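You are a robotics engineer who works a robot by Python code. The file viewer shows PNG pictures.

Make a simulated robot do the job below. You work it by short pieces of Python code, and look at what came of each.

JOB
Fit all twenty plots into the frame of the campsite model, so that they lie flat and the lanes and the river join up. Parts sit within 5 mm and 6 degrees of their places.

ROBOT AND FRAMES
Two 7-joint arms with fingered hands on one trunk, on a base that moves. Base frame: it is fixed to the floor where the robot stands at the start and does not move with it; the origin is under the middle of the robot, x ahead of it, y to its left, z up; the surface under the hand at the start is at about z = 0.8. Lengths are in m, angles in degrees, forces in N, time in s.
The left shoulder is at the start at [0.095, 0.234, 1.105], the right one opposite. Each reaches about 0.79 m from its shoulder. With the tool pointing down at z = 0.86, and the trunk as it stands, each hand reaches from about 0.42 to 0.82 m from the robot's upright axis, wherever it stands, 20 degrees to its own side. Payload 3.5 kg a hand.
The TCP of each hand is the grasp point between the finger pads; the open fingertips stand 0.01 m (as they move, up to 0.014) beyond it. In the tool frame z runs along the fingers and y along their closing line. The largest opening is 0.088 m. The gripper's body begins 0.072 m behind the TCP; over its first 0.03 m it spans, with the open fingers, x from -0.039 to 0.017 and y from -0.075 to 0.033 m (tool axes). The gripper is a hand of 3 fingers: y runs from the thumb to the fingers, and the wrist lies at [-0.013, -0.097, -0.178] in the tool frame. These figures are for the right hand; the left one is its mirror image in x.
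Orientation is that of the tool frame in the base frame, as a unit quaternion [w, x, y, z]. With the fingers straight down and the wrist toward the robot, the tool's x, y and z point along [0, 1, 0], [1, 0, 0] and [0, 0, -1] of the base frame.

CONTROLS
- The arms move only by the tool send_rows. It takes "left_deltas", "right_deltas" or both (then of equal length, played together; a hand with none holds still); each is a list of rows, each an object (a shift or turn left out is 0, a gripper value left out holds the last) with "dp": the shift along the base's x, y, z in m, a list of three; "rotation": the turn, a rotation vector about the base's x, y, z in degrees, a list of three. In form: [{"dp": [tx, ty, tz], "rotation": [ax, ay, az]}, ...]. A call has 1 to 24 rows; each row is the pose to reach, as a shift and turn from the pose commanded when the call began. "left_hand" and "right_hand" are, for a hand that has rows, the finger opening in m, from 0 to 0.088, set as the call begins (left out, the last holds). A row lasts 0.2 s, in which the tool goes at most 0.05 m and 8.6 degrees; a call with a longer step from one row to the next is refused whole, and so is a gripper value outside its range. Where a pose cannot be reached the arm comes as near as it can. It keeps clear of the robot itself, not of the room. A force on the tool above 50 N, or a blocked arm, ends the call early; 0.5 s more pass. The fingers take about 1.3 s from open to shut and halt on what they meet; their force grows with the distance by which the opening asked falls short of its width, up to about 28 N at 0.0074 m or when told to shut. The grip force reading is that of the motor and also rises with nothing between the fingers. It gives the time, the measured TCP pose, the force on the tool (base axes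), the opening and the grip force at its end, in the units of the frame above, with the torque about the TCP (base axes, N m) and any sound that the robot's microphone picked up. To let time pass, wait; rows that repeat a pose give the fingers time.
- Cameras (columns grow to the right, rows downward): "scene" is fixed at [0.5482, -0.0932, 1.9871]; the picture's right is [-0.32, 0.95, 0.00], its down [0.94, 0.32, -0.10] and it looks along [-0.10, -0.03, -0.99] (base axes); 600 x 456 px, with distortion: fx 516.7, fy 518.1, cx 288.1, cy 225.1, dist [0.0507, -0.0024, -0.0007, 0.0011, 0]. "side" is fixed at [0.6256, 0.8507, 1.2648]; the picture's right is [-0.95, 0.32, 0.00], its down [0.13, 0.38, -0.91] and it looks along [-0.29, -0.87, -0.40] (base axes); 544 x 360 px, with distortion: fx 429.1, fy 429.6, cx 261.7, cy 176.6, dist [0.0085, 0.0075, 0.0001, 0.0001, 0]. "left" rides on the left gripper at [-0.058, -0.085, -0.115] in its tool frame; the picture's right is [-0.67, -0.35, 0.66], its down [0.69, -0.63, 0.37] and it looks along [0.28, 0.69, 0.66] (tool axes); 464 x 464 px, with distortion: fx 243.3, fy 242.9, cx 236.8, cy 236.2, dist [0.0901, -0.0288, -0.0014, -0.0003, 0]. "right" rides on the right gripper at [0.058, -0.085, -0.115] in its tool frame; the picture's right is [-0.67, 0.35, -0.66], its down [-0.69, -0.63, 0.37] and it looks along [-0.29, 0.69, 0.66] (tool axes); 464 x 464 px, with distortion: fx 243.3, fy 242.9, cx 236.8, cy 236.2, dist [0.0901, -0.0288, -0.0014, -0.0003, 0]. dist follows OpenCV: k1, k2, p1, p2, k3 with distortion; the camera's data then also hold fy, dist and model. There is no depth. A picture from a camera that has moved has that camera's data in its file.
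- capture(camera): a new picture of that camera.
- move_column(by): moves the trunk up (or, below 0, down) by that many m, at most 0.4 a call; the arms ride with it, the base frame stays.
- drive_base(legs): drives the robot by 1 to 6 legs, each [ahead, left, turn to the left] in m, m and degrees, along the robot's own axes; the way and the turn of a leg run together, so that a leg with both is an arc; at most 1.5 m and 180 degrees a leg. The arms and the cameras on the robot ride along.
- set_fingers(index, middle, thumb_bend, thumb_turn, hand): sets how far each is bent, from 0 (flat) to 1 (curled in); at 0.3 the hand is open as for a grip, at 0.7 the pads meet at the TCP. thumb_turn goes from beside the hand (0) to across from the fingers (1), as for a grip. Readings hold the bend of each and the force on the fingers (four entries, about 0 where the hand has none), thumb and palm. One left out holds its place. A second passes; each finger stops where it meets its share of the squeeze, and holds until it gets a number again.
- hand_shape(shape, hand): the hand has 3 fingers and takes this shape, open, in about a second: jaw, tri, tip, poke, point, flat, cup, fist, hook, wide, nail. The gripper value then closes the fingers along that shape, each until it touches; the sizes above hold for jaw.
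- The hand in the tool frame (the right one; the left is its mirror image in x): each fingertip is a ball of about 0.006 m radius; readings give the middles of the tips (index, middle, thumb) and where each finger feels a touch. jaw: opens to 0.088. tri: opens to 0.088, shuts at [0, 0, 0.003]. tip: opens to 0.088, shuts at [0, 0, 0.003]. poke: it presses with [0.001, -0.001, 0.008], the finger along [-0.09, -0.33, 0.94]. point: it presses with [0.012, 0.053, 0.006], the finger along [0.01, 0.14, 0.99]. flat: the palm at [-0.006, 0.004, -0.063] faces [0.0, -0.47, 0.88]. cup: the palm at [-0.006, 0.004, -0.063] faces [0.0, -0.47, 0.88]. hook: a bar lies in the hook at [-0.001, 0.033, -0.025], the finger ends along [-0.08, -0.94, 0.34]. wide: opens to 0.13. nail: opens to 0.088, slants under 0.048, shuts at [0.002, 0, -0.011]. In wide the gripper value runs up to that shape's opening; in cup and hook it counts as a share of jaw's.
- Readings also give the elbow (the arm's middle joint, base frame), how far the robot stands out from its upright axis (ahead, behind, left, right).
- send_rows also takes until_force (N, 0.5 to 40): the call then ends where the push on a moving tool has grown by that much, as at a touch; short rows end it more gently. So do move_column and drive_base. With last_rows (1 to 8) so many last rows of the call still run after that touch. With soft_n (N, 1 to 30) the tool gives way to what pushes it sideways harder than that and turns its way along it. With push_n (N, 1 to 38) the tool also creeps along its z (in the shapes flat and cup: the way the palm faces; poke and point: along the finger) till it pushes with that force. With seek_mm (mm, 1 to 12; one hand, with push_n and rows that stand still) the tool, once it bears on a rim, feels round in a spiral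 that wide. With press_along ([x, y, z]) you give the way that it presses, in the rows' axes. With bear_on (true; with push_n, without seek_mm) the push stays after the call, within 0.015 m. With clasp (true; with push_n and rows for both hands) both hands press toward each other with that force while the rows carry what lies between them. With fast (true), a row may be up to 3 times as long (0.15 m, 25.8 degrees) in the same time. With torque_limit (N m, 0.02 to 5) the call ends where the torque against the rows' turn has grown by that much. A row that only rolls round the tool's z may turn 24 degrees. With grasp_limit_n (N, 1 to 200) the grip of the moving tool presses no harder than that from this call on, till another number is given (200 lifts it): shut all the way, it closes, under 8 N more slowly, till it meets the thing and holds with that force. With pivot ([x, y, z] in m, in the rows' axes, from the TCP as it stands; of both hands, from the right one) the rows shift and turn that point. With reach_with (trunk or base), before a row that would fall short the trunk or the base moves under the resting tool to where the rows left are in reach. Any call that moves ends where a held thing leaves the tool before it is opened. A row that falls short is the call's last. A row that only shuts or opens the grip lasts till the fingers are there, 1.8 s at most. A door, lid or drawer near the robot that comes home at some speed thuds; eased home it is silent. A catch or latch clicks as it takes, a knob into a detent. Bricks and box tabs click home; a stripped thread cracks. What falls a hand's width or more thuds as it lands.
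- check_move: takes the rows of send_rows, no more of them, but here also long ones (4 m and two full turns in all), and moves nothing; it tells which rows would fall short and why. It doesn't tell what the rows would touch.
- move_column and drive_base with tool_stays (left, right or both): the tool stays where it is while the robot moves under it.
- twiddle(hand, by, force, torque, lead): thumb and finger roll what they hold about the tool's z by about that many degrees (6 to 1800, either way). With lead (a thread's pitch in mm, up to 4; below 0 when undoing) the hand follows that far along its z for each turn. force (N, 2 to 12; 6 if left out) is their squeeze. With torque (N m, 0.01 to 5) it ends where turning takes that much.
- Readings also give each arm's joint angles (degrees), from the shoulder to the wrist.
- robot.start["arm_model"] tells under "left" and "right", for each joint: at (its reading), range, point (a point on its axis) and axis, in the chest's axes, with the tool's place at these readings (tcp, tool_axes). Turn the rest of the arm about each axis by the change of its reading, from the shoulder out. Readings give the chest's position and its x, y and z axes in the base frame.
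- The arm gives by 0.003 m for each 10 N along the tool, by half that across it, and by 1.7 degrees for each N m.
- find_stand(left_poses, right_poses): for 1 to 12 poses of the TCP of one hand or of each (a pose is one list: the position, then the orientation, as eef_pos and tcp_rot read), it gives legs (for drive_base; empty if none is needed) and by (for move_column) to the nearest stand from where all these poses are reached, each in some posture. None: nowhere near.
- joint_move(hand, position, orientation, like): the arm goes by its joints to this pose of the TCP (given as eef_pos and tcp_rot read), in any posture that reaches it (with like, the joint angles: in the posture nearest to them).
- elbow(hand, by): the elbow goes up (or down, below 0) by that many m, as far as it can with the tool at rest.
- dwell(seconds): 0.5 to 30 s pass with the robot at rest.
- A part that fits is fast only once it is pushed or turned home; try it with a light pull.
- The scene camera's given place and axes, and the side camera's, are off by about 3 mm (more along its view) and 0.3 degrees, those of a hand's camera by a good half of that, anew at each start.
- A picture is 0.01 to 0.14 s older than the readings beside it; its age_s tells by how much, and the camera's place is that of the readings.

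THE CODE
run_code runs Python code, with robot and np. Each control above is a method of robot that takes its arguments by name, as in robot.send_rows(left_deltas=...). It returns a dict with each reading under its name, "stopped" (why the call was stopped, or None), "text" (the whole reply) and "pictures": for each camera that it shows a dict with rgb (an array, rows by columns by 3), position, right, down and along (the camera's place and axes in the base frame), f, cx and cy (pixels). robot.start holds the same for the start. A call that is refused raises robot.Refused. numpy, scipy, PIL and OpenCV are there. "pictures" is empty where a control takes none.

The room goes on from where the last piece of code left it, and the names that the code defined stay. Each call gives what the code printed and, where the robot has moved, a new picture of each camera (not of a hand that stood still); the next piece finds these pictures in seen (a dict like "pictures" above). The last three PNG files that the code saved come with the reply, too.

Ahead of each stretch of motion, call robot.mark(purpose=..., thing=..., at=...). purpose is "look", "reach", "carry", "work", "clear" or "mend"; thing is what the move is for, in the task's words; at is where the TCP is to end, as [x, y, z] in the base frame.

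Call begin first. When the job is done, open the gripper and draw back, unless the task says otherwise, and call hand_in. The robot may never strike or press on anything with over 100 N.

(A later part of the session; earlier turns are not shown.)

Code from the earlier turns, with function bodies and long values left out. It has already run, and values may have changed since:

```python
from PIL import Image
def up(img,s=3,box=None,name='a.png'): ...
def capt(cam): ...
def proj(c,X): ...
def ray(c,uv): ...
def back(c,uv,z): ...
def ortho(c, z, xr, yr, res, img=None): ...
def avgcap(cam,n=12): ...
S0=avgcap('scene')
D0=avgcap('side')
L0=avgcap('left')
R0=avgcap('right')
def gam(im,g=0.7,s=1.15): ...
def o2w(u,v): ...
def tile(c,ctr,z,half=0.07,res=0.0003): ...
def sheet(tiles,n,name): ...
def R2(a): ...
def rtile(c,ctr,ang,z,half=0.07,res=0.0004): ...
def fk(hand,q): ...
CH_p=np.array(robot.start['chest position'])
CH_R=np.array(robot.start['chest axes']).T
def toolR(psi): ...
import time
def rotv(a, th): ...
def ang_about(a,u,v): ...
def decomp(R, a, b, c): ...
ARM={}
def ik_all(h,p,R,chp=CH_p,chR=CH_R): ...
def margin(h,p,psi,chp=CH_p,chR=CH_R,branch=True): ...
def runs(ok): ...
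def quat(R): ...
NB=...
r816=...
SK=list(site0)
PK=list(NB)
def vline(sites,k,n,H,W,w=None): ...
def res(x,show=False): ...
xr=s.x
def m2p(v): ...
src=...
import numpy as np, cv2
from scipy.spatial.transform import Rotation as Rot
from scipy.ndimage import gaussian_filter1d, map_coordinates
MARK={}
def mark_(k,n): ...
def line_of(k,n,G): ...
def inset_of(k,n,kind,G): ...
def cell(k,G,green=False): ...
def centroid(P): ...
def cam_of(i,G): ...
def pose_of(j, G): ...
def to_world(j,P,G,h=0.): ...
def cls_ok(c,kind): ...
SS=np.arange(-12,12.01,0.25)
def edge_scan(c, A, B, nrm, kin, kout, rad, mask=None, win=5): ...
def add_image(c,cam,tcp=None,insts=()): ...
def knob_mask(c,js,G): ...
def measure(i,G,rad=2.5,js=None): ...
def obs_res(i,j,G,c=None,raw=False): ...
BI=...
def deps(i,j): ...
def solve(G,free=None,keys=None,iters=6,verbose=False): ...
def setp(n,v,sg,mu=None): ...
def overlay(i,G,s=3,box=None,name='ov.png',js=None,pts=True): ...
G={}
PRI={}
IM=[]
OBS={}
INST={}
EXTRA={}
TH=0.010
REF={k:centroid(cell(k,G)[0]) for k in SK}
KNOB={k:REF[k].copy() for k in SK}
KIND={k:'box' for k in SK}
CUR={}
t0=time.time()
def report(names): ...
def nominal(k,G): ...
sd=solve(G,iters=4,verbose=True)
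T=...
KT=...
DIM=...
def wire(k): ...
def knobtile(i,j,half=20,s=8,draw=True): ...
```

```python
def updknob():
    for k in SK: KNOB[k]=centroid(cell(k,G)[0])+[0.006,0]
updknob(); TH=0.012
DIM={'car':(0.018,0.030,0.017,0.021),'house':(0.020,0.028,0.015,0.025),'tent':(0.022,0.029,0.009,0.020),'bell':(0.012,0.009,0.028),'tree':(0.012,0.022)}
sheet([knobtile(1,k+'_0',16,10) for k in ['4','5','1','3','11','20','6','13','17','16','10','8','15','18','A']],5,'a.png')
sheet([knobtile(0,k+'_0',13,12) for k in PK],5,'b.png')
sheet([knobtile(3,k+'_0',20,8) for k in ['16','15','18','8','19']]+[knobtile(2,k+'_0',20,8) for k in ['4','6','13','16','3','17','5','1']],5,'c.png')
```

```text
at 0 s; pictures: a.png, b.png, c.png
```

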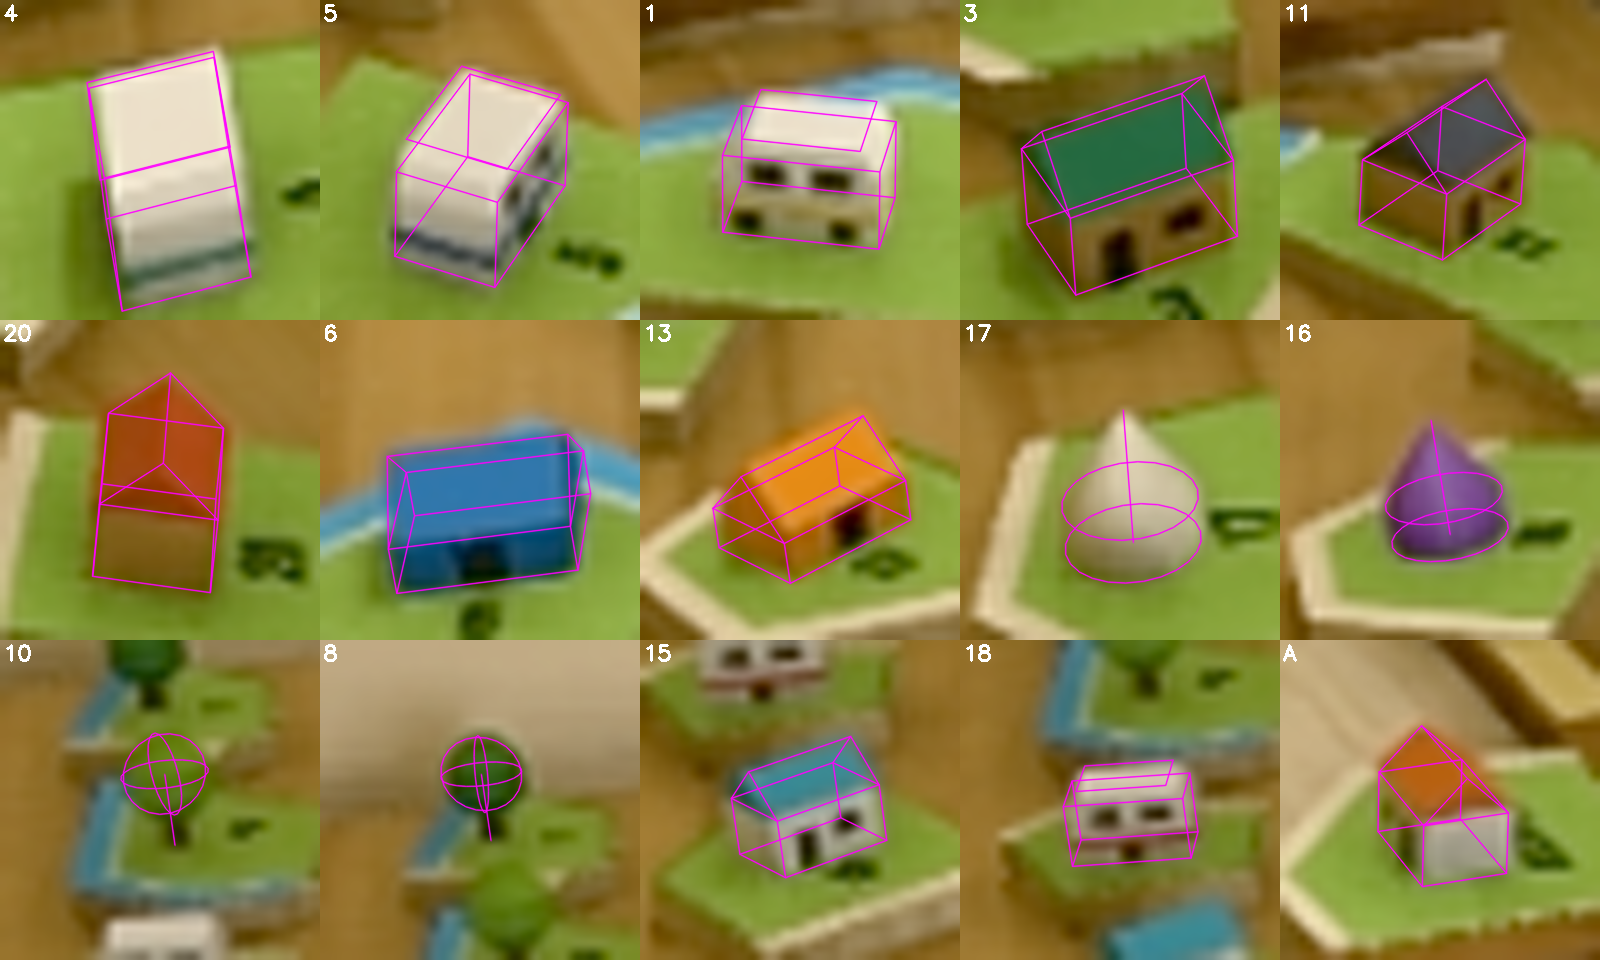

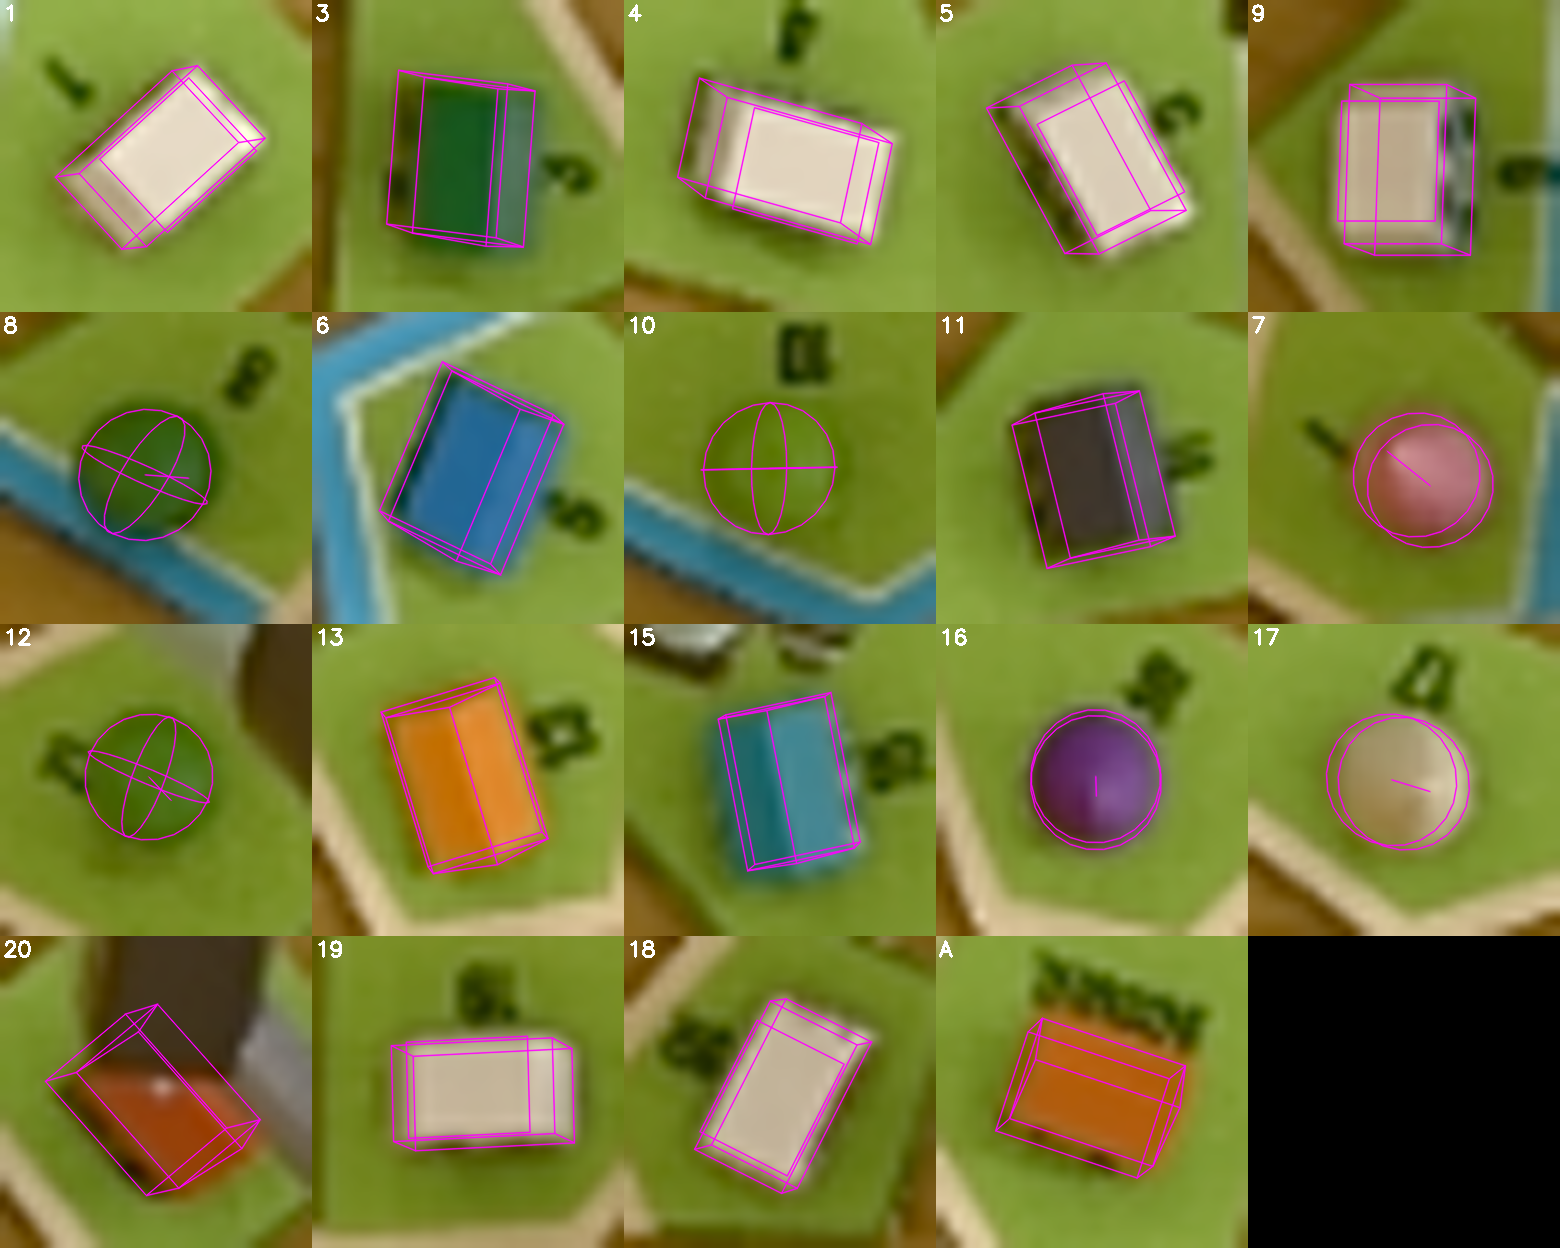

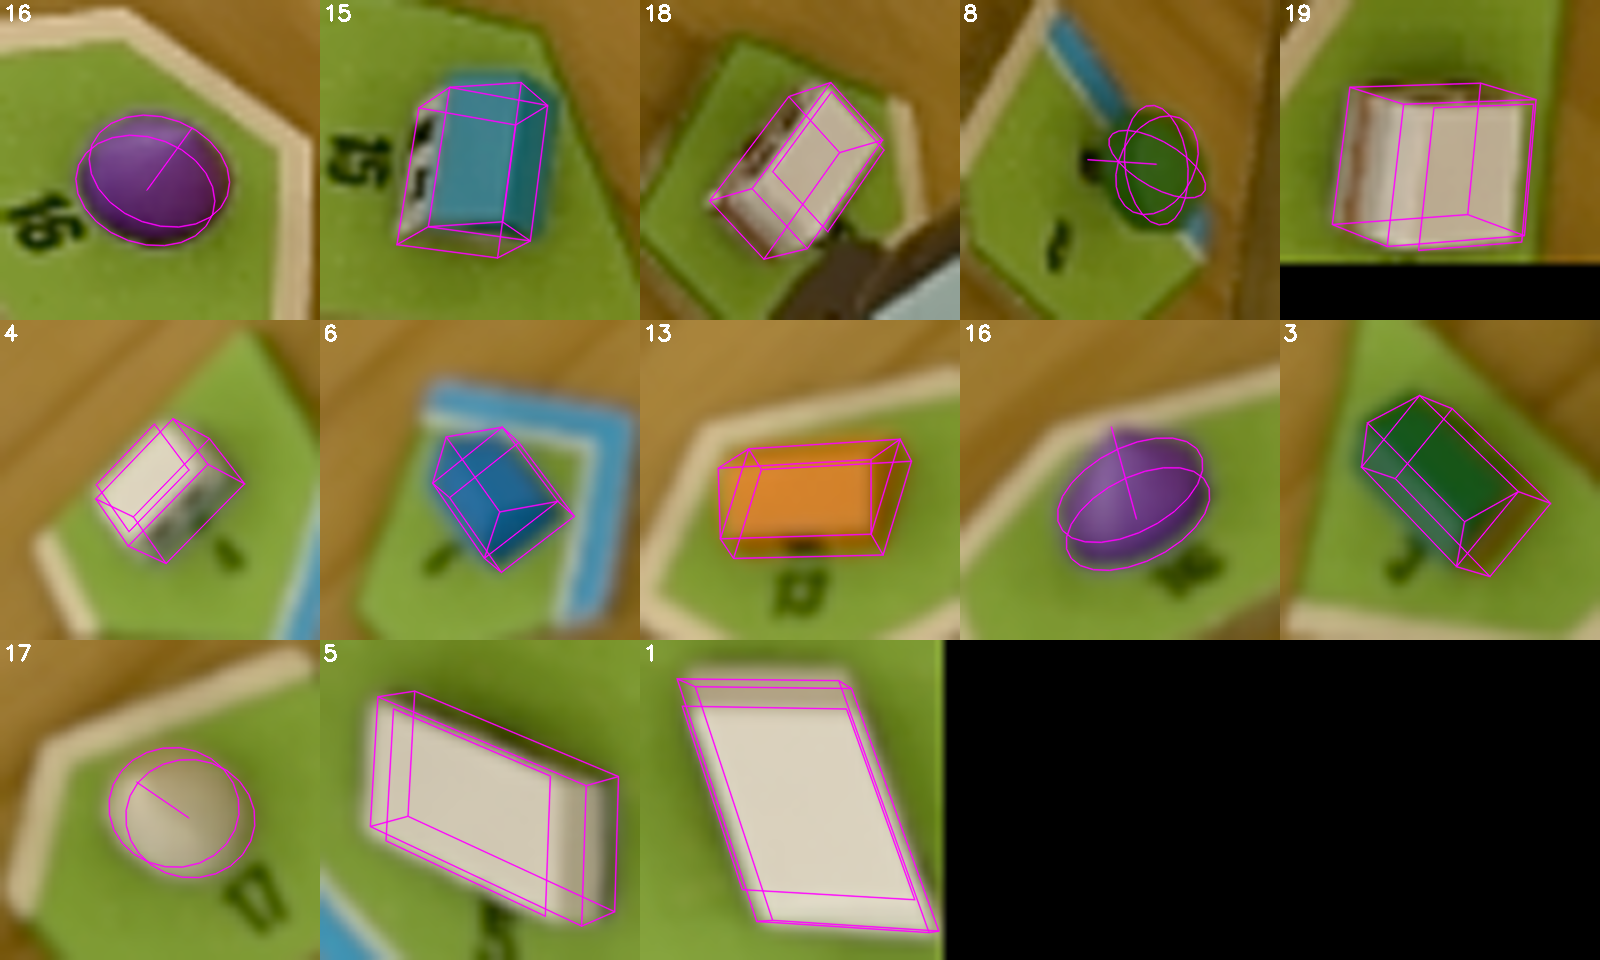

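```python
def q2R(q): return Rot.from_quat([q[1],q[2],q[3],q[0]]).as_matrix()
CMD={h:(np.array(robot.start[h+'_eef_pos']),toolR(0)) for h in('left','right')}
def rows_for(h,poses):
    p0,R0_=CMD[h]
    return [dict(dp=[float(v) for v in np.asarray(p)-p0],rotation=[float(v) for v in Rot.from_matrix((toolR(R) if np.isscalar(R) else R)@R0_.T).as_rotvec(degrees=True)]) for p,R in poses]
def chk(h,poses):
    r=robot.check_move(**{h+'_deltas':rows_for(h,poses)}); return r['text'].split('\n')[0]
def knob_now(k): return to_world(CUR[k],KNOB[k],G)[0]
def knob_goal(k):
    f=G['F']; return np.array([*(f[:2]+R2(np.degrees(f[2]))@KNOB[k]),G['zp'][0]])
def ang_now(k): return np.degrees(G['p'+CUR[k]][2])
Z=np.array([0,0,1.])
def path(k,pl):
    a=knob_now(k)+Z*(0.025 if KT[k]=='tree' else 0.012); b=knob_goal(k)+Z*(0.025 if KT[k]=='tree' else 0.012); pk=pl+ang_now(k)
    return [(a+Z*0.06,pk),(a,pk),(a+Z*0.06,pk),(b+Z*0.06,pl),(b,pl)]
def wall_clear(p,psi,h):
    R=toolR(psi); s=1 if h=='right' else -1
    pts=[((-0.013*s,-0.097,-0.178),0.065),((-0.013*s,-0.064,-0.134),0.05),((0.058*s,-0.085,-0.115),0.025),((0,0.035,-0.03),0.02)]
    return min(min((p+R@np.array(q))[1]+0.6-r,0.81-(p+R@np.array(q))[0]-r) for q,r in pts)
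for k in sorted(set(PK)-{'A'},key=int):
    for h in('left','right'):
        out=[]
        for pl in ((-90,0,90) if KIND[k]=='box' else range(-90,91,15)):
            P=path(k,pl)
            if abs(P[0][1])>135 or wall_clear(*P[1],h)<0.01: continue
            m=[margin(h,p,ps)[0] for p,ps in P]
            if min(m)<-50 and KIND[k]!='box': continue
            t=chk(h,P)
            if t.startswith('every'): out.append('%d OK(m%d)'%(pl,min(m)))
            elif KIND[k]=='box' and (h=='left')==(knob_now(k)[1]>-0.1): out.append('%d [%s]'%(pl,t[28:150]))
        if out: print(k,h,'; '.join(out))
```

```text
1 left -90 OK(m-99); 0 [row 1, 2, 3, 4 (row 1: joint 3, 7 at its end (1 is at the shoulder); short by 0.031 m and 8.0 degrees; another posture of ]
1 right 0 OK(m29)
3 left 0 OK(m38); 90 [row 4, 5 (row 4: the arm would meet the robot's body; short by 0.095 m and 20.0 degrees; no clear posture reaches the last]
4 left -90 [row 1, 2, 3 (row 1: the arm is stretched; short by 0.009 m and 2.0 degrees; another posture of the arm reaches the last po]; 0 OK(m-98); 90 [row 4, 5 (row 4: joint 5, 7 at its end (1 is at the shoulder); short by 0.241 m and 2.0 degrees; no clear posture reaches ]
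5 left -90 [row 4, 5 (row 4: the arm would meet the other arm; short by 0.048 m and 4.0 degrees; another posture of the arm reaches th]; 0 [row 4, 5 (row 4: the arm would meet the robot's body; short by 0.016 m and 1.0 degrees; no clear posture reaches the last ]; 90 [row 4, 5 (row 4: joint 4, 7 at its end (1 is at the shoulder); short by 0.544 m and 43.0 degrees; no clear posture reaches]
6 left 0 [row 1, 2, 3 (row 1: the arm is stretched; short by 0.025 m and 7.0 degrees; another posture of the arm reaches the last po]; 90 [row 4, 5 (row 4: the arm would meet the robot's body; short by 0.05 m and 16.0 degrees; another posture of the arm reaches]
7 right -90 OK(m27)
8 right -75 OK(m23); -60 OK(m17); -45 OK(m11); -30 OK(m6); -15 OK(m2)
9 right 0 OK(m7)
10 right -90 OK(m24); -75 OK(m18); -60 OK(m12); -45 OK(m7); -30 OK(m3); -15 OK(m1)
11 left 0 [row 1, 2, 3, 4, 5 (row 1: joint 4 at its end (1 is at the shoulder); short by 0.17 m and 35.0 degrees; another posture of ]; 90 [row 1, 2, 3, 4, 5 (row 1: joint 4 at its end (1 is at the shoulder); short by 0.191 m and 20.0 degrees; another posture of]
13 left 0 OK(m3); 90 [row 4, 5 (row 4: the arm would meet the robot's body; short by 0.158 m and 26.0 degrees; another posture of the arm reache]
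15 right 0 [ row 4, 5 (row 4: joint 4 at its end (1 is at the shoulder); short by 0.059 m and 12.0 degrees; another posture of the arm]; 90 [ row 4, 5 (row 4: joint 7 at its end (1 is at the shoulder); short by 0.271 m and 56.0 degrees; another posture of the arm]
16 left -30 OK(m0); -15 OK(m3)
16 right -15 OK(m0)
17 left -90 OK(m19); -75 OK(m16); -60 OK(m14); -45 OK(m14); -30 OK(m16); -15 OK(m8)
18 right -90 OK(m17); 0 [ row 1, 2, 3, 4, 5 (row 1: joint 7 at its end (1 is at the shoulder); short by 0.164 m and 54.0 degrees; the last pose is ]
19 right -90 OK(m1); 0 [ row 1, 2, 3, 4, 5 (row 1: joint 7 at its end (1 is at the shoulder); short by 0.032 m and 2.0 degrees; the last pose is i]; 90 [ row 1, 2, 3, 4, 5 (row 1: joint 7 at its end (1 is at the shoulder); short by 0.23 m and 82.0 degrees; another posture of]
20 left -90 OK(m11); 0 [row 1, 2, 3, 4, 5 (row 1: joint 4 at its end (1 is at the shoulder); short by 0.145 m and 16.0 degrees; no clear posture r]; 90 [row 1, 2, 3, 4, 5 (row 1: joint 4 at its end (1 is at the shoulder); short by 0.198 m and 38.0 degrees; no clear posture r]
at 0 s; pictures: scene, side
```

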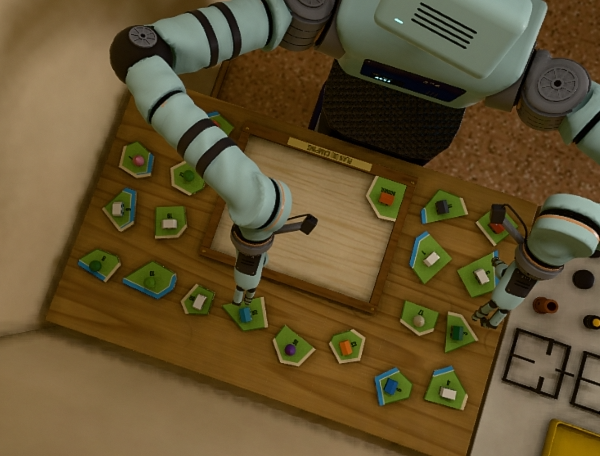

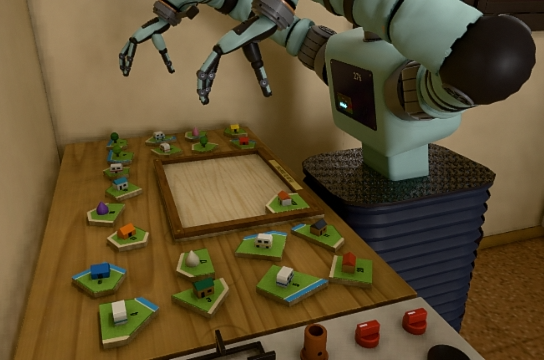

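```python
def table(h,p,psis,chp=CH_p,chR=CH_R):
    print(h,p)
    for ps in psis:
        r=ik_all(h,np.array(p),toolR(ps),chp,chR)
        if r is None: print('  ',ps,'none'); continue
        q,e,mg,W=r; s=1 if h=='left' else -1; line='   %4d q4=%3d'%(ps,q[0,3])
        for br in(1,-1):
            ok=(mg>0)&(q[:,5]*np.sign(ARM[h]['at'][5])*br>0)&((e[:,1]-chp[1])*s>0.05)&(q[:,1]<90+30)&(e[:,2]>0.92)
            if ok.any():
                i=np.argmax(np.where(ok,mg,-1)); line+=' | elbow z %.2f..%.2f best %s e%s'%(e[ok,2].min(),e[ok,2].max(),q[i].round().astype(int),e[i].round(2))
            else: line+=' | -'
        print(line)
table('right',(0.655,-0.275,0.83),(-60,-30,0,30,60,82))
table('right',(0.34,-0.13,0.83),(-90,-60,-30,0,30,60,90))
table('right',(0.42,-0.22,0.83),(-90,-60,-30,0,30,60,90))
table('left',(0.396,0.185,0.83),(-90,-60,0,60,90))
table('left',(0.5,-0.176,0.83),(-30,0,30))
```

```text
right (0.655, -0.275, 0.83)
    -60 q4= 70 | elbow z 0.92..1.19 best [ 103   46 -111   70 -131   85  -90] e[ 0.38 -0.33  1.14] | elbow z 0.92..1.19 best [  64   35  -37   70   61 -123  130] e[ 0.34 -0.34  0.98]
    -30 q4= 81 | elbow z 0.92..1.21 best [ 104   55 -113   81 -132   61 -100] e[ 0.36 -0.37  1.15] | elbow z 0.92..1.21 best [ 81  57 -77  81  72 -80 108] e[ 0.34 -0.4   1.08]
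      0 q4= 82 | elbow z 0.92..1.21 best [  98   62 -108   83 -123   40 -128] e[ 0.34 -0.41  1.14] | elbow z 0.92..1.21 best [ 77  62 -73  83  73 -57  66] e[ 0.32 -0.43  1.08]
     30 q4= 73 | elbow z 0.92..1.19 best [  53   46  -23   73 -139   76  146] e[ 0.3  -0.4   0.97] | elbow z 0.92..1.19 best [ 61  56 -44  73  92 -62   9] e[ 0.31 -0.43  1.02]
     60 q4= 53 | elbow z 0.96..1.15 best [ 76  55 -66  53 -81  66 103] e[ 0.34 -0.4   1.06] | elbow z 0.95..1.15 best [ 63  46 -30  53 112 -84 -31] e[ 0.33 -0.39  1.01]
     82 q4= 21 | elbow z 1.03..1.08 best [ 82  41 -64  22 -87  95  60] e[ 0.37 -0.33  1.06] | elbow z 1.03..1.08 best [ 81  40 -56  22 143 -97 -61] e[ 0.37 -0.33  1.05]
right (0.34, -0.13, 0.83)
    -90 q4=124 | elbow z 1.07..1.29 best [ 101   37  -98  125 -135  128  -27] e[ 0.39 -0.29  1.12] | elbow z 1.06..1.29 best [ 101   37  -98  125  137 -128 -115] e[ 0.39 -0.29  1.12]
    -60 q4=134 | elbow z 1.11..1.29 best [ 102   38 -101  135 -154  131  -47] e[ 0.39 -0.29  1.13] | elbow z 1.08..1.29 best [ 102   38 -101  135  122 -131 -131] e[ 0.39 -0.29  1.13]
   -30 none
   0 none
   30 none
   60 none
     90 q4=134 | elbow z 0.92..1.25 best [  84   78  -93  135 -101   36  149] e[ 0.27 -0.47  1.13] | elbow z 0.92..1.25 best [ 84  78 -93 135  97 -36 -12] e[ 0.27 -0.47  1.13]
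right (0.42, -0.22, 0.83)
    -90 q4=119 | elbow z 1.10..1.27 best [ 116   49 -120  119 -122  102  -34] e[ 0.36 -0.33  1.2 ] | elbow z 1.07..1.27 best [  93   55  -94  119  127 -134 -136] e[ 0.35 -0.38  1.12]
    -60 q4=130 | elbow z 1.04..1.28 best [ 125   48 -132  130 -134   87  -40] e[ 0.36 -0.32  1.23] | elbow z 1.04..1.28 best [  78   60  -82  130  109 -142 -157] e[ 0.33 -0.42  1.08]
    -30 q4=138 | elbow z 0.92..1.26 best [  48   62  -53  138  158  134 -126] e[ 0.26 -0.46  1.  ] | elbow z 0.92..1.22 best [  91   69 -100  138   75 -107  163] e[ 0.31 -0.44  1.13]
      0 q4=140 | - | elbow z 0.92..1.23 best [ 84  81 -97 141  51 -78 121] e[ 0.26 -0.48  1.14]
     30 q4=135 | elbow z 0.92..1.19 best [  70   89  -83  136 -153   47 -134] e[ 0.22 -0.51  1.13] | elbow z 0.92..1.22 best [ 70  89 -83 136  51 -47  71] e[ 0.22 -0.51  1.13]
     60 q4=126 | elbow z 0.93..1.19 best [  32   79  -36  126 -115   54  154] e[ 0.19 -0.51  1.05] | elbow z 0.93..1.22 best [ 60  88 -69 126  93 -37   1] e[ 0.21 -0.51  1.12]
     90 q4=114 | elbow z 0.93..1.22 best [ 63  83 -69 115 -79  54 106] e[ 0.23 -0.5   1.11] | elbow z 0.93..1.20 best [ 63  83 -69 115 129 -54 -45] e[ 0.23 -0.5   1.11]
left (0.396, 0.185, 0.83)
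    -90 q4=122 | elbow z 0.92..1.22 best [ 41  72 -40 123 115 -69 -24] e[0.22 0.5  1.03] | elbow z 0.92..1.23 best [  41   72  -40  123 -103   69  118] e[0.22 0.5  1.03]
    -60 q4=133 | elbow z 0.92..1.22 best [ 34  77 -38 134  85 -58  16] e[0.2  0.51 1.04] | elbow z 0.92..1.22 best [ 108   84 -122  134 -126   21 -158] e[0.25 0.48 1.18]
   0 none
     60 q4=132 | elbow z 1.06..1.29 best [  85   53  -87  132  120 -147 -142] e[0.35 0.39 1.08] | elbow z 1.13..1.29 best [ 107   51 -108  132 -150  117  -53] e[0.37 0.35 1.16]
     90 q4=121 | elbow z 1.07..1.28 best [  93   49  -91  121  136 -140 -123] e[0.37 0.36 1.1 ] | elbow z 1.08..1.28 best [ 101   49 -100  121 -140  128  -41] e[0.37 0.35 1.13]
left (0.5, -0.176, 0.83)
    -30 q4= 79 | elbow z 0.92..1.21 best [103  11 -90  79  73 -68  93] e[0.39 0.16 1.09] | elbow z 1.02..1.21 best [ 115    9 -105   79 -129   54 -111] e[0.38 0.13 1.14]
      0 q4= 70 | elbow z 0.92..1.18 best [105   2 -90  71  83 -91 126] e[0.37 0.11 1.09] | elbow z 0.92..1.18 best [ 114    1 -101   71 -136   81  -99] e[0.36 0.1  1.12]
     30 q4= 50 | elbow z 0.98..1.09 best [ 107  -10  -89   50   98 -110  151] e[0.34 0.06 1.08] | elbow z 0.98..1.09 best [ 108  -10  -92   50 -148  108  -98] e[0.34 0.05 1.08]
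at 0 s; pictures: none, as the robot has not moved
```

```python
src2=r'''
ST={'r':robot.start}; LOG=[]
def tcp(h): return np.array(ST['r'][h+'_eef_pos'])
def toolrot(h): return q2R(ST['r'][h+'_tcp_rot'])
def psi_of(R): return np.degrees(np.arctan2(R[1,1],R[0,1]))
def rows_abs(h,poses):
    p0,R0_=tcp(h),toolrot(h)
    return [dict(dp=[float(v) for v in np.asarray(p)-p0],rotation=[float(v) for v in Rot.from_matrix((toolR(R) if np.isscalar(R) else R)@R0_.T).as_rotvec(degrees=True)]) for p,R in poses]
def chk(h,poses):
    return robot.check_move(**{h+'_deltas':rows_abs(h,poses)})['text'].split('\n')[0]
def curve(pts,R0_,R1,rad=0.05,vmax=0.046,wmax=8.0,acc=0.014,n=None):
    # rounded polyline; the turn runs with the level part of the way
    pts=[np.array(p,float) for p in pts]; C=[pts[0]]
    for a,b,c in zip(pts[:-2],pts[1:-1],pts[2:]):
        la,lc=np.linalg.norm(a-b),np.linalg.norm(c-b)
        ra=min(rad,la*(0.62 if a is pts[0] else 0.5)); rc=min(rad,lc*(0.62 if c is pts[-1] else 0.5))
        p,q=b+(a-b)*ra/la,b+(c-b)*rc/lc
        C+=[(1-t)**2*p+2*t*(1-t)*b+t*t*q for t in np.linspace(0,1,15)]
    C=np.array(C+[pts[-1]]); s=np.r_[0,np.cumsum(np.linalg.norm(np.diff(C,axis=0),axis=1))]
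    u=np.linspace(0,s[-1],400); C=np.stack([np.interp(u,s,C[:,i]) for i in range(3)],1)
    hz=np.r_[0,np.cumsum(np.linalg.norm(np.diff(C[:,:2],axis=0),axis=1))]
    f=hz/hz[-1] if hz[-1]>0.02 else u/u[-1]
    rv=Rot.from_matrix(R1@R0_.T).as_rotvec(); ang=np.degrees(np.linalg.norm(rv))
    m=np.r_[0,np.cumsum(np.maximum(np.diff(u)/vmax,np.diff(f)*ang/wmax))]
    a=acc/vmax; v=np.minimum(1,np.sqrt(2*a*np.maximum(np.minimum(m,(m[-1]-m)*0.7),1e-4)))
    t=np.r_[0,np.cumsum(np.diff(m)/((v[1:]+v[:-1])/2))]
    N=max(int(np.ceil(t[-1])),n or 0); out=[]
    for tt in np.linspace(0,t[-1],N+1)[1:]:
        p=np.array([np.interp(tt,t,C[:,i]) for i in range(3)])
        out.append((p,Rot.from_rotvec(rv*np.interp(tt,t,f)).as_matrix()@R0_))
    return out
def brief(r,h):
    print('t=%.1f'%r['clock'],'stopped:',r['stopped'],'|',h,r[h+'_eef_pos'],'psi %.2f'%psi_of(q2R(r[h+'_tcp_rot'])),'F',r[h+'_force'],'gap',r[h+'_finger_gap'],'grip',r[h+'_grasp_force'],'q',np.round(r[h+'_joint angles']).astype(int).tolist(),'elb',r[h+'_elbow'],{k:v for k,v in r.items() if 'sound' in k or 'short' in k})
def send(h,poses,hand=None,other=None,**kw):
    a={h+'_deltas':rows_abs(h,poses)}
    if hand is not None: a[h+'_hand']=hand
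    if other is not None:
        o='left' if h=='right' else 'right'; op,oh=other; n=max(len(op),len(poses))
        a[h+'_deltas']=rows_abs(h,list(poses)+[poses[-1]]*(n-len(poses))); a[o+'_deltas']=rows_abs(o,list(op)+[op[-1]]*(n-len(op)))
        if oh is not None: a[o+'_hand']=oh
    r=robot.send_rows(**a,**kw); ST['r']=r; LOG.append({k:v for k,v in r.items() if k!='pictures'}); brief(r,h)
    if other is not None: brief(r,o)
    return r
def shot(cam,n=3,sig=(0.0004,0.001)):
    c=avgcap(cam,n); i=add_image(c,cam,tcp(cam) if cam in('left','right') else None,CUR.values())
    if cam in('left','right'):
        setp('i%d'%i,np.zeros(6),[sig[0]]*3+[sig[1]]*3); IM[i]['R']=toolrot(cam); IM[i]['tips']=np.array(ST['r'][cam+'_fingertips'])
    return i
GH={'car':0.0135,'house':0.0125,'tent':0.011,'bell':0.011,'tree':0.025}
def grasp_pose(k,h,pl):
    ps=ang_now(k)+pl; R=toolR(ps); s=1 if h=='right' else -1
    off=np.array([-0.0017*s,0,0])
    return knob_now(k)+Z*GH[KT[k]]-R@off,R
'''
open('mot.py','w').write(src2); exec(src2)
p,R=grasp_pose('9','right',0); pre=p+Z*0.045
P=curve([tcp('right'),pre+Z*0.05,pre],toolrot('right'),R,rad=0.08)
print(len(P),p,chk('right',P+[(p,R)]))
robot.mark(purpose='reach',thing='plot 9',at=p.tolist())
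r=send('right',P,hand=0.04); print(r['text'])
```

```text
14 [ 0.51970894 -0.51023891  0.82971892] every row is in reach
t=4.0 stopped: None | right [0.5193, -0.5097, 0.8771] psi -71.13 F [0.4, 0.4, -0.5] gap 0.0395 grip 0.1 q [91, 92, -96, 99, -144, 90, -98] elb [0.2184, -0.5022, 1.1617] {}
clock: 4.0
left_eef_pos: [0.4562, 0.2198, 1.1126]
left_tcp_rot: [0.0, 0.706, 0.708, -0.001]
left_force: [-0.3, -0.3, -0.3]
left_moment: [0.02, 0.01, 0.02]
left_finger_gap: 0.088
left_grasp_force: 0.0
left_shape: jaw
left_bend: [0.3, 0.3, 0.3, 0.97]
left_finger forces: [0.0, 0.1, 0.0, 0.1, 0.0, 0.0]
left_fingertips: [[-0.0055, 0.0493, 0.0014], [0.0093, 0.0498, 0.0028], [0.0, -0.0501, 0.0014]]
left_joint angles: [98.1, 84.7, -45.8, 125.3, 124.9, -114.1, 102.6]
left_elbow: [0.246, 0.479, 1.1926]
right_eef_pos: [0.5193, -0.5097, 0.8771]
right_tcp_rot: [0.0, 0.987, 0.164, 0.0]
right_force: [0.4, 0.4, -0.5]
right_moment: [-0.02, 0.02, 0.01]
right_finger_gap: 0.0395
right_grasp_force: 0.1
right_shape: jaw
right_bend: [0.52, 0.51, 0.51, 1.0]
right_finger forces: [0.1, 0.0, 0.0, 0.0, 0.0, 0.1]
right_fingertips: [[0.0051, 0.0261, 0.0028], [-0.0089, 0.0263, 0.004], [-0.0002, -0.0268, 0.0016]]
right_joint angles: [91.1, 91.7, -95.5, 99.4, -144.4, 89.8, -98.5]
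right_elbow: [0.2184, -0.5022, 1.1617]
right joints allow a turn about the tool's z of: [110.0, -60.0]
trunk travel left (down, up): [-0.175, 0.28]
robot x, y, heading: [0.0001, 0.0001, -0.2]
stands out: [0.56, 0.23, 0.544, 0.577]
chest position: [0.0352, -0.0014, 1.0953]
chest axes: [[0.9781, 0.0001, -0.2081], [0.0, 1.0, 0.0004], [0.2081, -0.0004, 0.9781]]
at 4 s; pictures: scene, right, side
```

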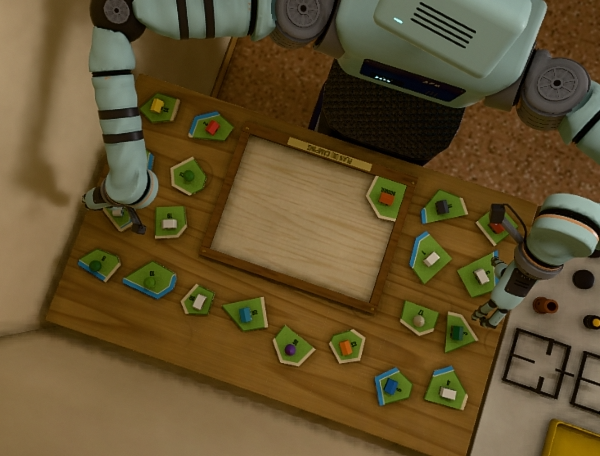

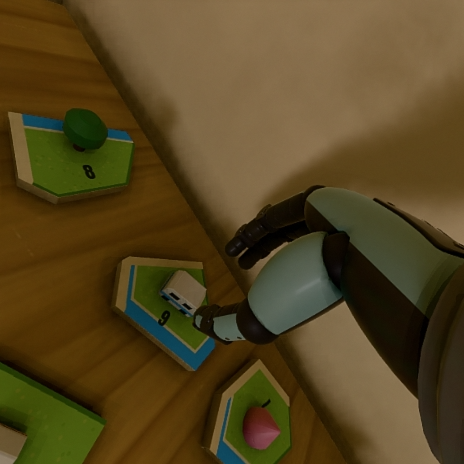

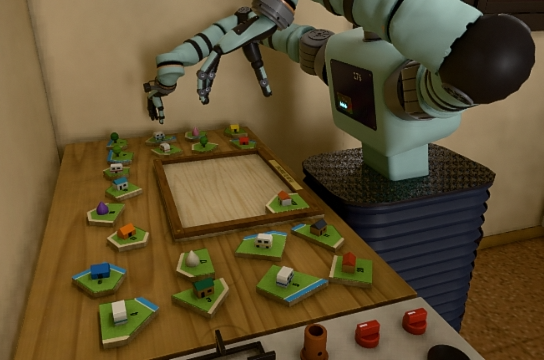

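```python
S1=avgcap('scene',6)
sheet([gam(rtile(S1,c,0,0.816,0.07,0.00025)) for c in[(0.27,-0.385),(0.27,-0.505)]],2,'a.png')
ir=shot('right')
up(gam(IM[ir]['rgb'],0.6),3,None,'b.png')
for k in('2','14'):
    P_,L_=cell(k,G); print(k,L_,((P_-REF[k])*1000).round())
```

```text
2 ['1', 'T', '3', '9', '7', '6'] [[-10.  39.]
 [ 44.  33.]
 [ 44.  -7.]
 [-28. -46.]
 [-29. -46.]
 [-42.   2.]]
14 ['8', '10', '15', '19', '18'] [[  9.  37.]
 [ 46.  15.]
 [ 17. -33.]
 [-35. -31.]
 [-36.  18.]]
at 4 s; pictures: a.png, b.png
```

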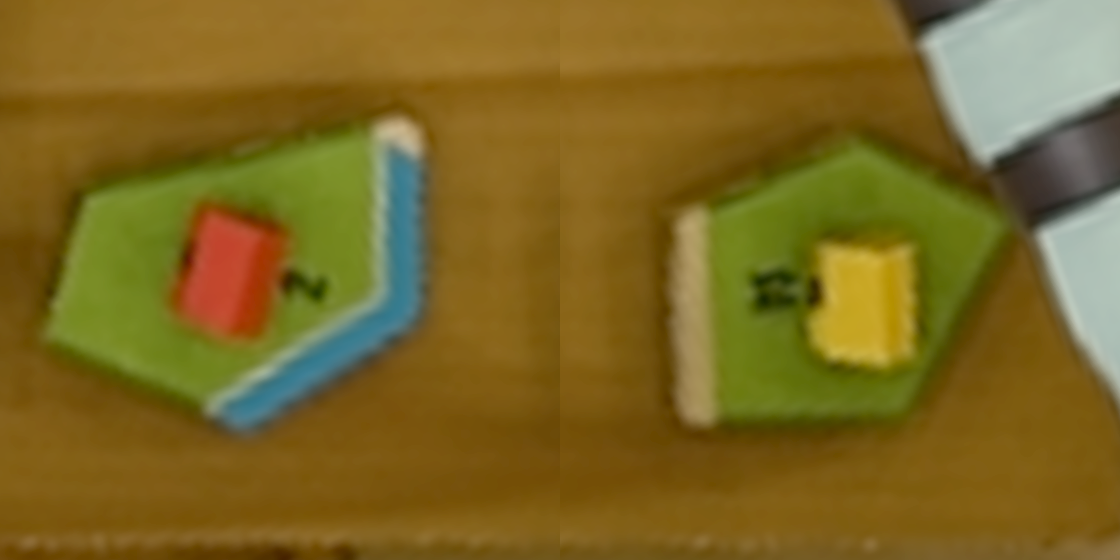

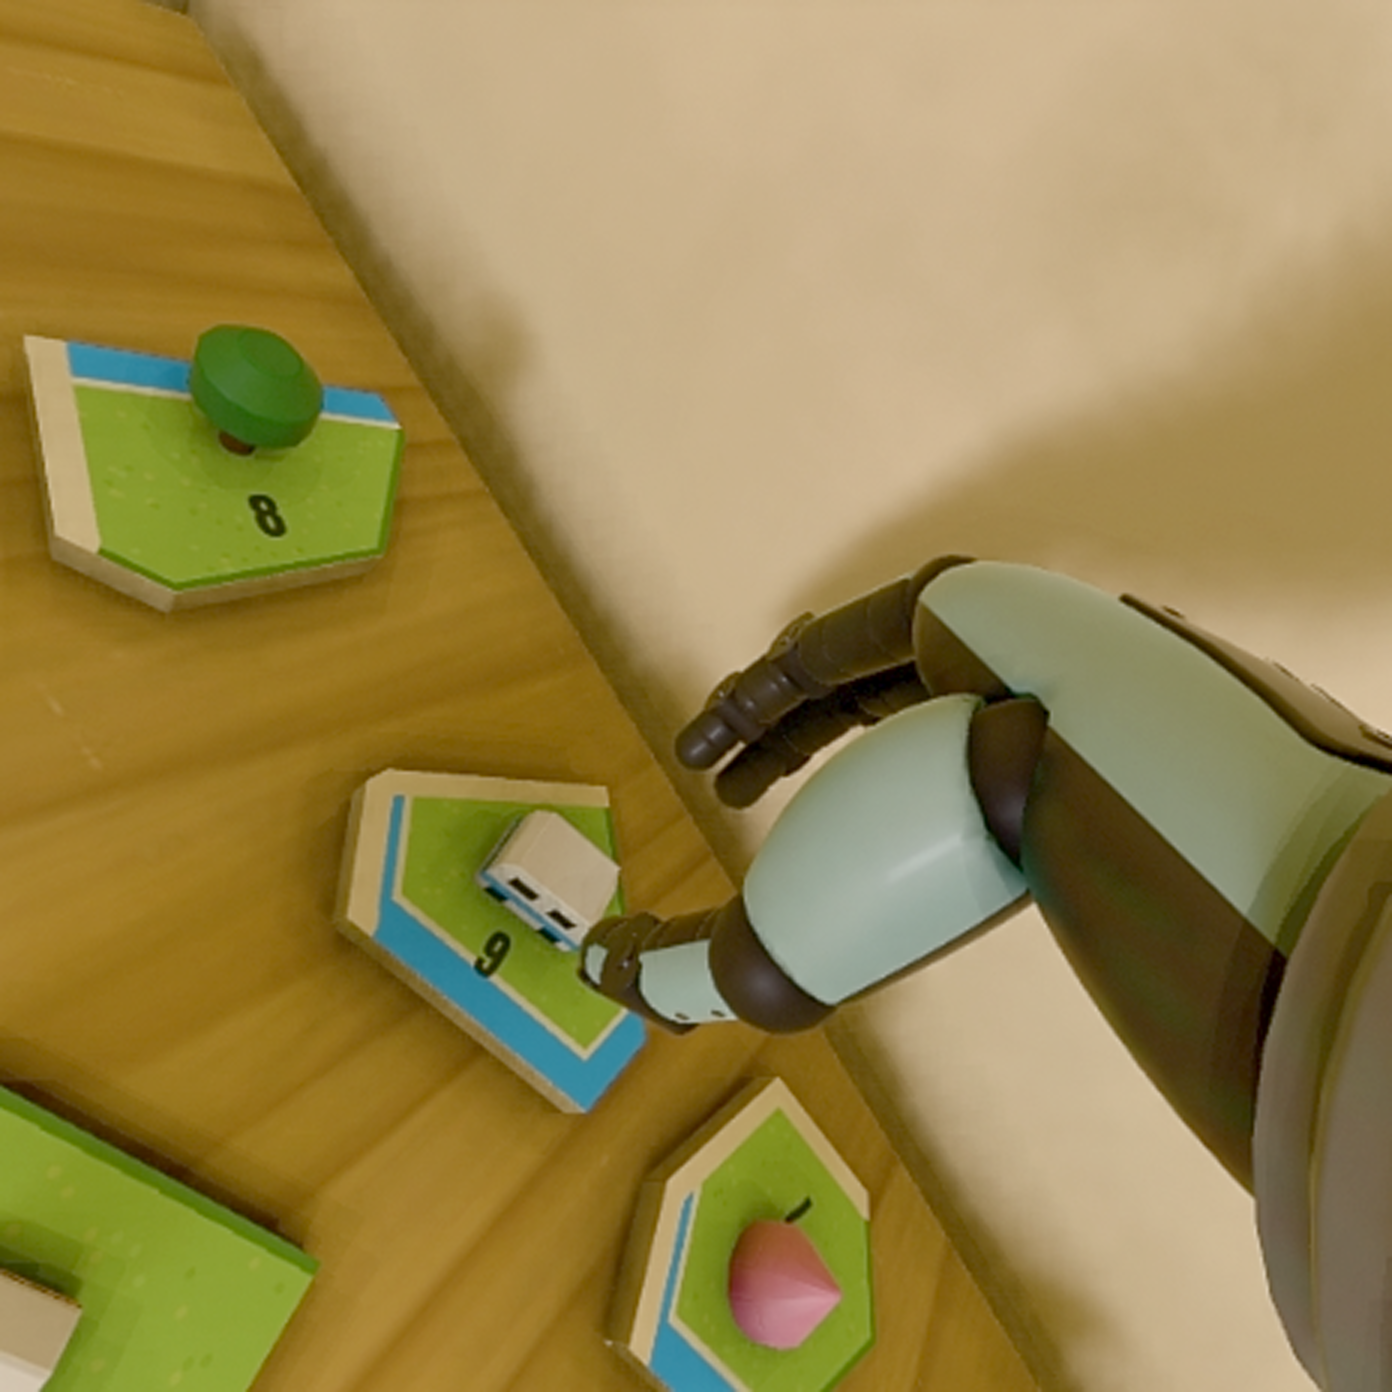

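```python
src=open('vis.py').read()
src=src.replace("""    if kind=='in': return G['wl'][0] if mark_(k,n)=='l' else G['wr'][0]
""","""    if kind=='in':
        m=mark_(k,n)
        return G['wl'][0] if m=='l' else G['wr'][0] if m in 'rb' else G['wh'][0]+(G['gw'][0] if n in 'TBLR' else G['g'][0]/2)
""")
src=src.replace("'in' if (green and mark_(k,n)!='g') else 'out'","'in' if green else 'out'")
old=src[src.index("                    if green and mt in'rb': continue"):src.index("        for n,kind,A,B,nw,kin,kout in todo:")]
new='''                    nn,_=line_of(k,n,G); nw=R@[*nn,0]
                    M=to_world(j,(a+b)/2,G)[0]
                    if (M-c['position'])@c['along']<0.03: continue
                    u3=proj(c,np.array([M,M+nw*0.001,M+np.cross(nw,[0,0,1.])*0.001])); tg=u3[2]-u3[0]; tg/=np.linalg.norm(tg); dd=u3[1]-u3[0]
                    ppm=abs(dd[0]*tg[1]-dd[1]*tg[0])
                    if green and mt in'rb' and ppm<0.8: continue
                    if not green and mt=='g' and ppm<1.1: continue
                    if not green:
                        u=(b-a)/np.linalg.norm(b-a)
                        if mt in 'rg':
                            if mark_(k,Lb[e-1])not in(mt,'g'): a=a+u*(0.008 if mt=='r' else 0.012)
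                            if mark_(k,Lb[(e+1)%len(P)])not in(mt,'g'): b=b-u*(0.008 if mt=='r' else 0.012)
                            if (b-a)@u<0.008: continue
                    kind='in' if green else 'out'
                    if kind=='out' and INST[j]['lvl']=='in':
                        if n in placed or n in 'TBLR' or mt in 'lb': continue
                    if kind=='out' and INST[j]['lvl']=='free' and mt in 'lb': continue
                    if kind=='in' and mt=='g' and INST[j]['lvl']=='in' and ppm<0.6 and n in placed: continue
                    todo.append((n,kind,to_world(j,a,G)[0],to_world(j,b,G)[0],nw,'g' if green else {'r':'r','g':'h'}.get(mt,'l'),('h' if ppm>0.9 else None) if (green and mt=='g') else 'l' if (green and mt=='l') else 'k' if green else None))
'''
src=src.replace(old,new)
src=src.replace("    if kind=='w':","    if kind=='h': return (g>1.12*r)&(g>1.5*b)&(g>20)\n    if kind=='k': return (b>0.33*g)&(g>70)\n    if kind=='w':")
src=src.replace("            if kout is not None and not cls_ok(p[m+6],kout): continue","            if kout is not None and not cls_ok(p[m+(3 if kout in 'hk' else 6)],kout): continue\n            if kout=='h' and lum[m]>-2: continue\n            if kin=='h' and (cls_ok(p[m+5],'h') and p[m+5,1]>0.7*ci[1]): continue")
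src=src.replace("            ci=p[m-6]; ","            ci=p[m-(4 if kin=='h' else 6)]; ")
src=src.replace("if kin!='f' and not cls_ok","if kin not in 'fh' and not cls_ok")
src=src.replace("obs.append(dict(n=n,kind=kind,rays=np.array(ends),sig=sig,pts=pts[keep],side=side,kin=kin))","""bi={'floor':7,'rim':8}.get(kind)
            if kind=='in': bi={'l':0,'r':9,'b':9}.get(mark_(k,n),1 if kout=='h' else 2)
            if kind=='out': bi={'r':3,'l':5,'h':10}[kin]+(side>0.3)
            if bi==2: sig=np.hypot(sig,0.2)
            obs.append(dict(n=n,kind=kind,rays=np.array(ends),sig=sig,pts=pts[keep],side=side,kin=kin,bi=bi))""")
src=src.replace("[BI[(o['kind'],o['kin'],o['side']>0.3)]]","[o['bi']]").replace("'g','gw','wl','wr',","'g','gw','wl','wr','wh',")
open('vis.py','w').write(src); exec(src)
setp('wh',0.002,0.002)
for cam in('scene','side','left','right'): setp('b'+cam,np.zeros(12),np.r_[0.15,0.15,0.4,[0.15]*9])
for k,p_,a in(('2',(0.27+(280-272)*0.00025,-0.385+(280-253)*0.00025),73),('14',(0.27+(280-293)*0.00025,-0.505+(280-270)*0.00025),-90)):
    j=k+'_0'; INST[j]=dict(k=k,lvl='table'); CUR[k]=j
    # the rectified picture was made with the camera as given
    u=proj(S1,np.array([*p_,0.816])); w=back(cam_of(0,G),u,G['zt'][0])[0]
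    setp('p'+j,[w[0],w[1],np.radians(a)],[.02,.02,.3])
isn=add_image(S1,'scene',None,CUR.values())
G['g'][0]=0.002
for rad in(3,2,1.5):
    for i in range(len(IM)): measure(i,G,rad+(1 if i==ir else 0))
    sd=solve(G,iters=3,verbose=True)
report(['H','W','g','gw','wl','wr','wh','zt','zp','zf','zr','F','cscene','cside','cleft','cright','bscene','bright','i%d'%ir])
overlay(ir,G,4,(0,90,320,464),'a.png'); overlay(isn,G,3,(50,80,520,420),'b.png')
```

```text
0 1.046 822 0.16083407405794245
1 0.499 822 0.06502599608568771
2 0.452 822 0.022776645202857607
0 0.49 834 0.16016875758359994
1 0.436 834 0.034999550803864465
2 0.428 834 0.016960008547147867
0 0.424 836 0.07049740300471462
1 0.4 836 0.03807129027640648
2 0.394 836 0.023089914594056536
H [282.7] +- [0.63]
W [382.75] +- [0.79]
g [0.46] +- [0.21]
gw [-0.13] +- [0.18]
wl [6.9] +- [0.14]
wr [11.14] +- [0.18]
wh [1.9] +- [0.17]
zt [813.44] +- [1.41]
zp [821.2] +- [1.5]
zf [809.12] +- [1.53]
zr [821.14] +- [1.5]
F [ 3.9626e+02 -9.9180e+01  1.7000e-01] +- [0.61 0.59 1.6 ]
cscene [ 0.02  0.02 -6.61  2.46 -2.19 -1.86] +- [2.03 2.05 1.94 1.73 1.66 1.42]
cside [ 1.91 -0.15 -4.14 -0.48  2.69 -0.49] +- [1.75 1.48 2.18 0.88 1.46 0.86]
cleft [-0.61 -0.48  3.44 -0.68 -0.15  0.3 ] +- [1.24 1.1  1.09 1.85 1.83 1.29]
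cright [ 0.84  0.89 -0.95 -2.47 -0.21 -2.84] +- [1.05 0.86 0.98 1.67 1.6  1.26]
bscene [ 0.03  0.   -0.03  0.06  0.13  0.01  0.02 -0.21 -0.16  0.    0.    0.  ] +- [0.06 0.15 0.07 0.11 0.08 0.06 0.09 0.09 0.1  0.15 0.15 0.15]
bright [ 0.08  0.13 -0.13  0.03 -0.09  0.04  0.05 -0.07  0.   -0.   -0.2  -0.04] +- [0.09 0.14 0.1  0.11 0.13 0.1  0.1  0.12 0.15 0.14 0.14 0.14]
i4 [-0.01 -0.04  0.51 -0.11  0.09 -0.26] +- [0.39 0.39 0.34 0.99 0.93 0.9 ]
at 4 s; pictures: a.png, b.png
```

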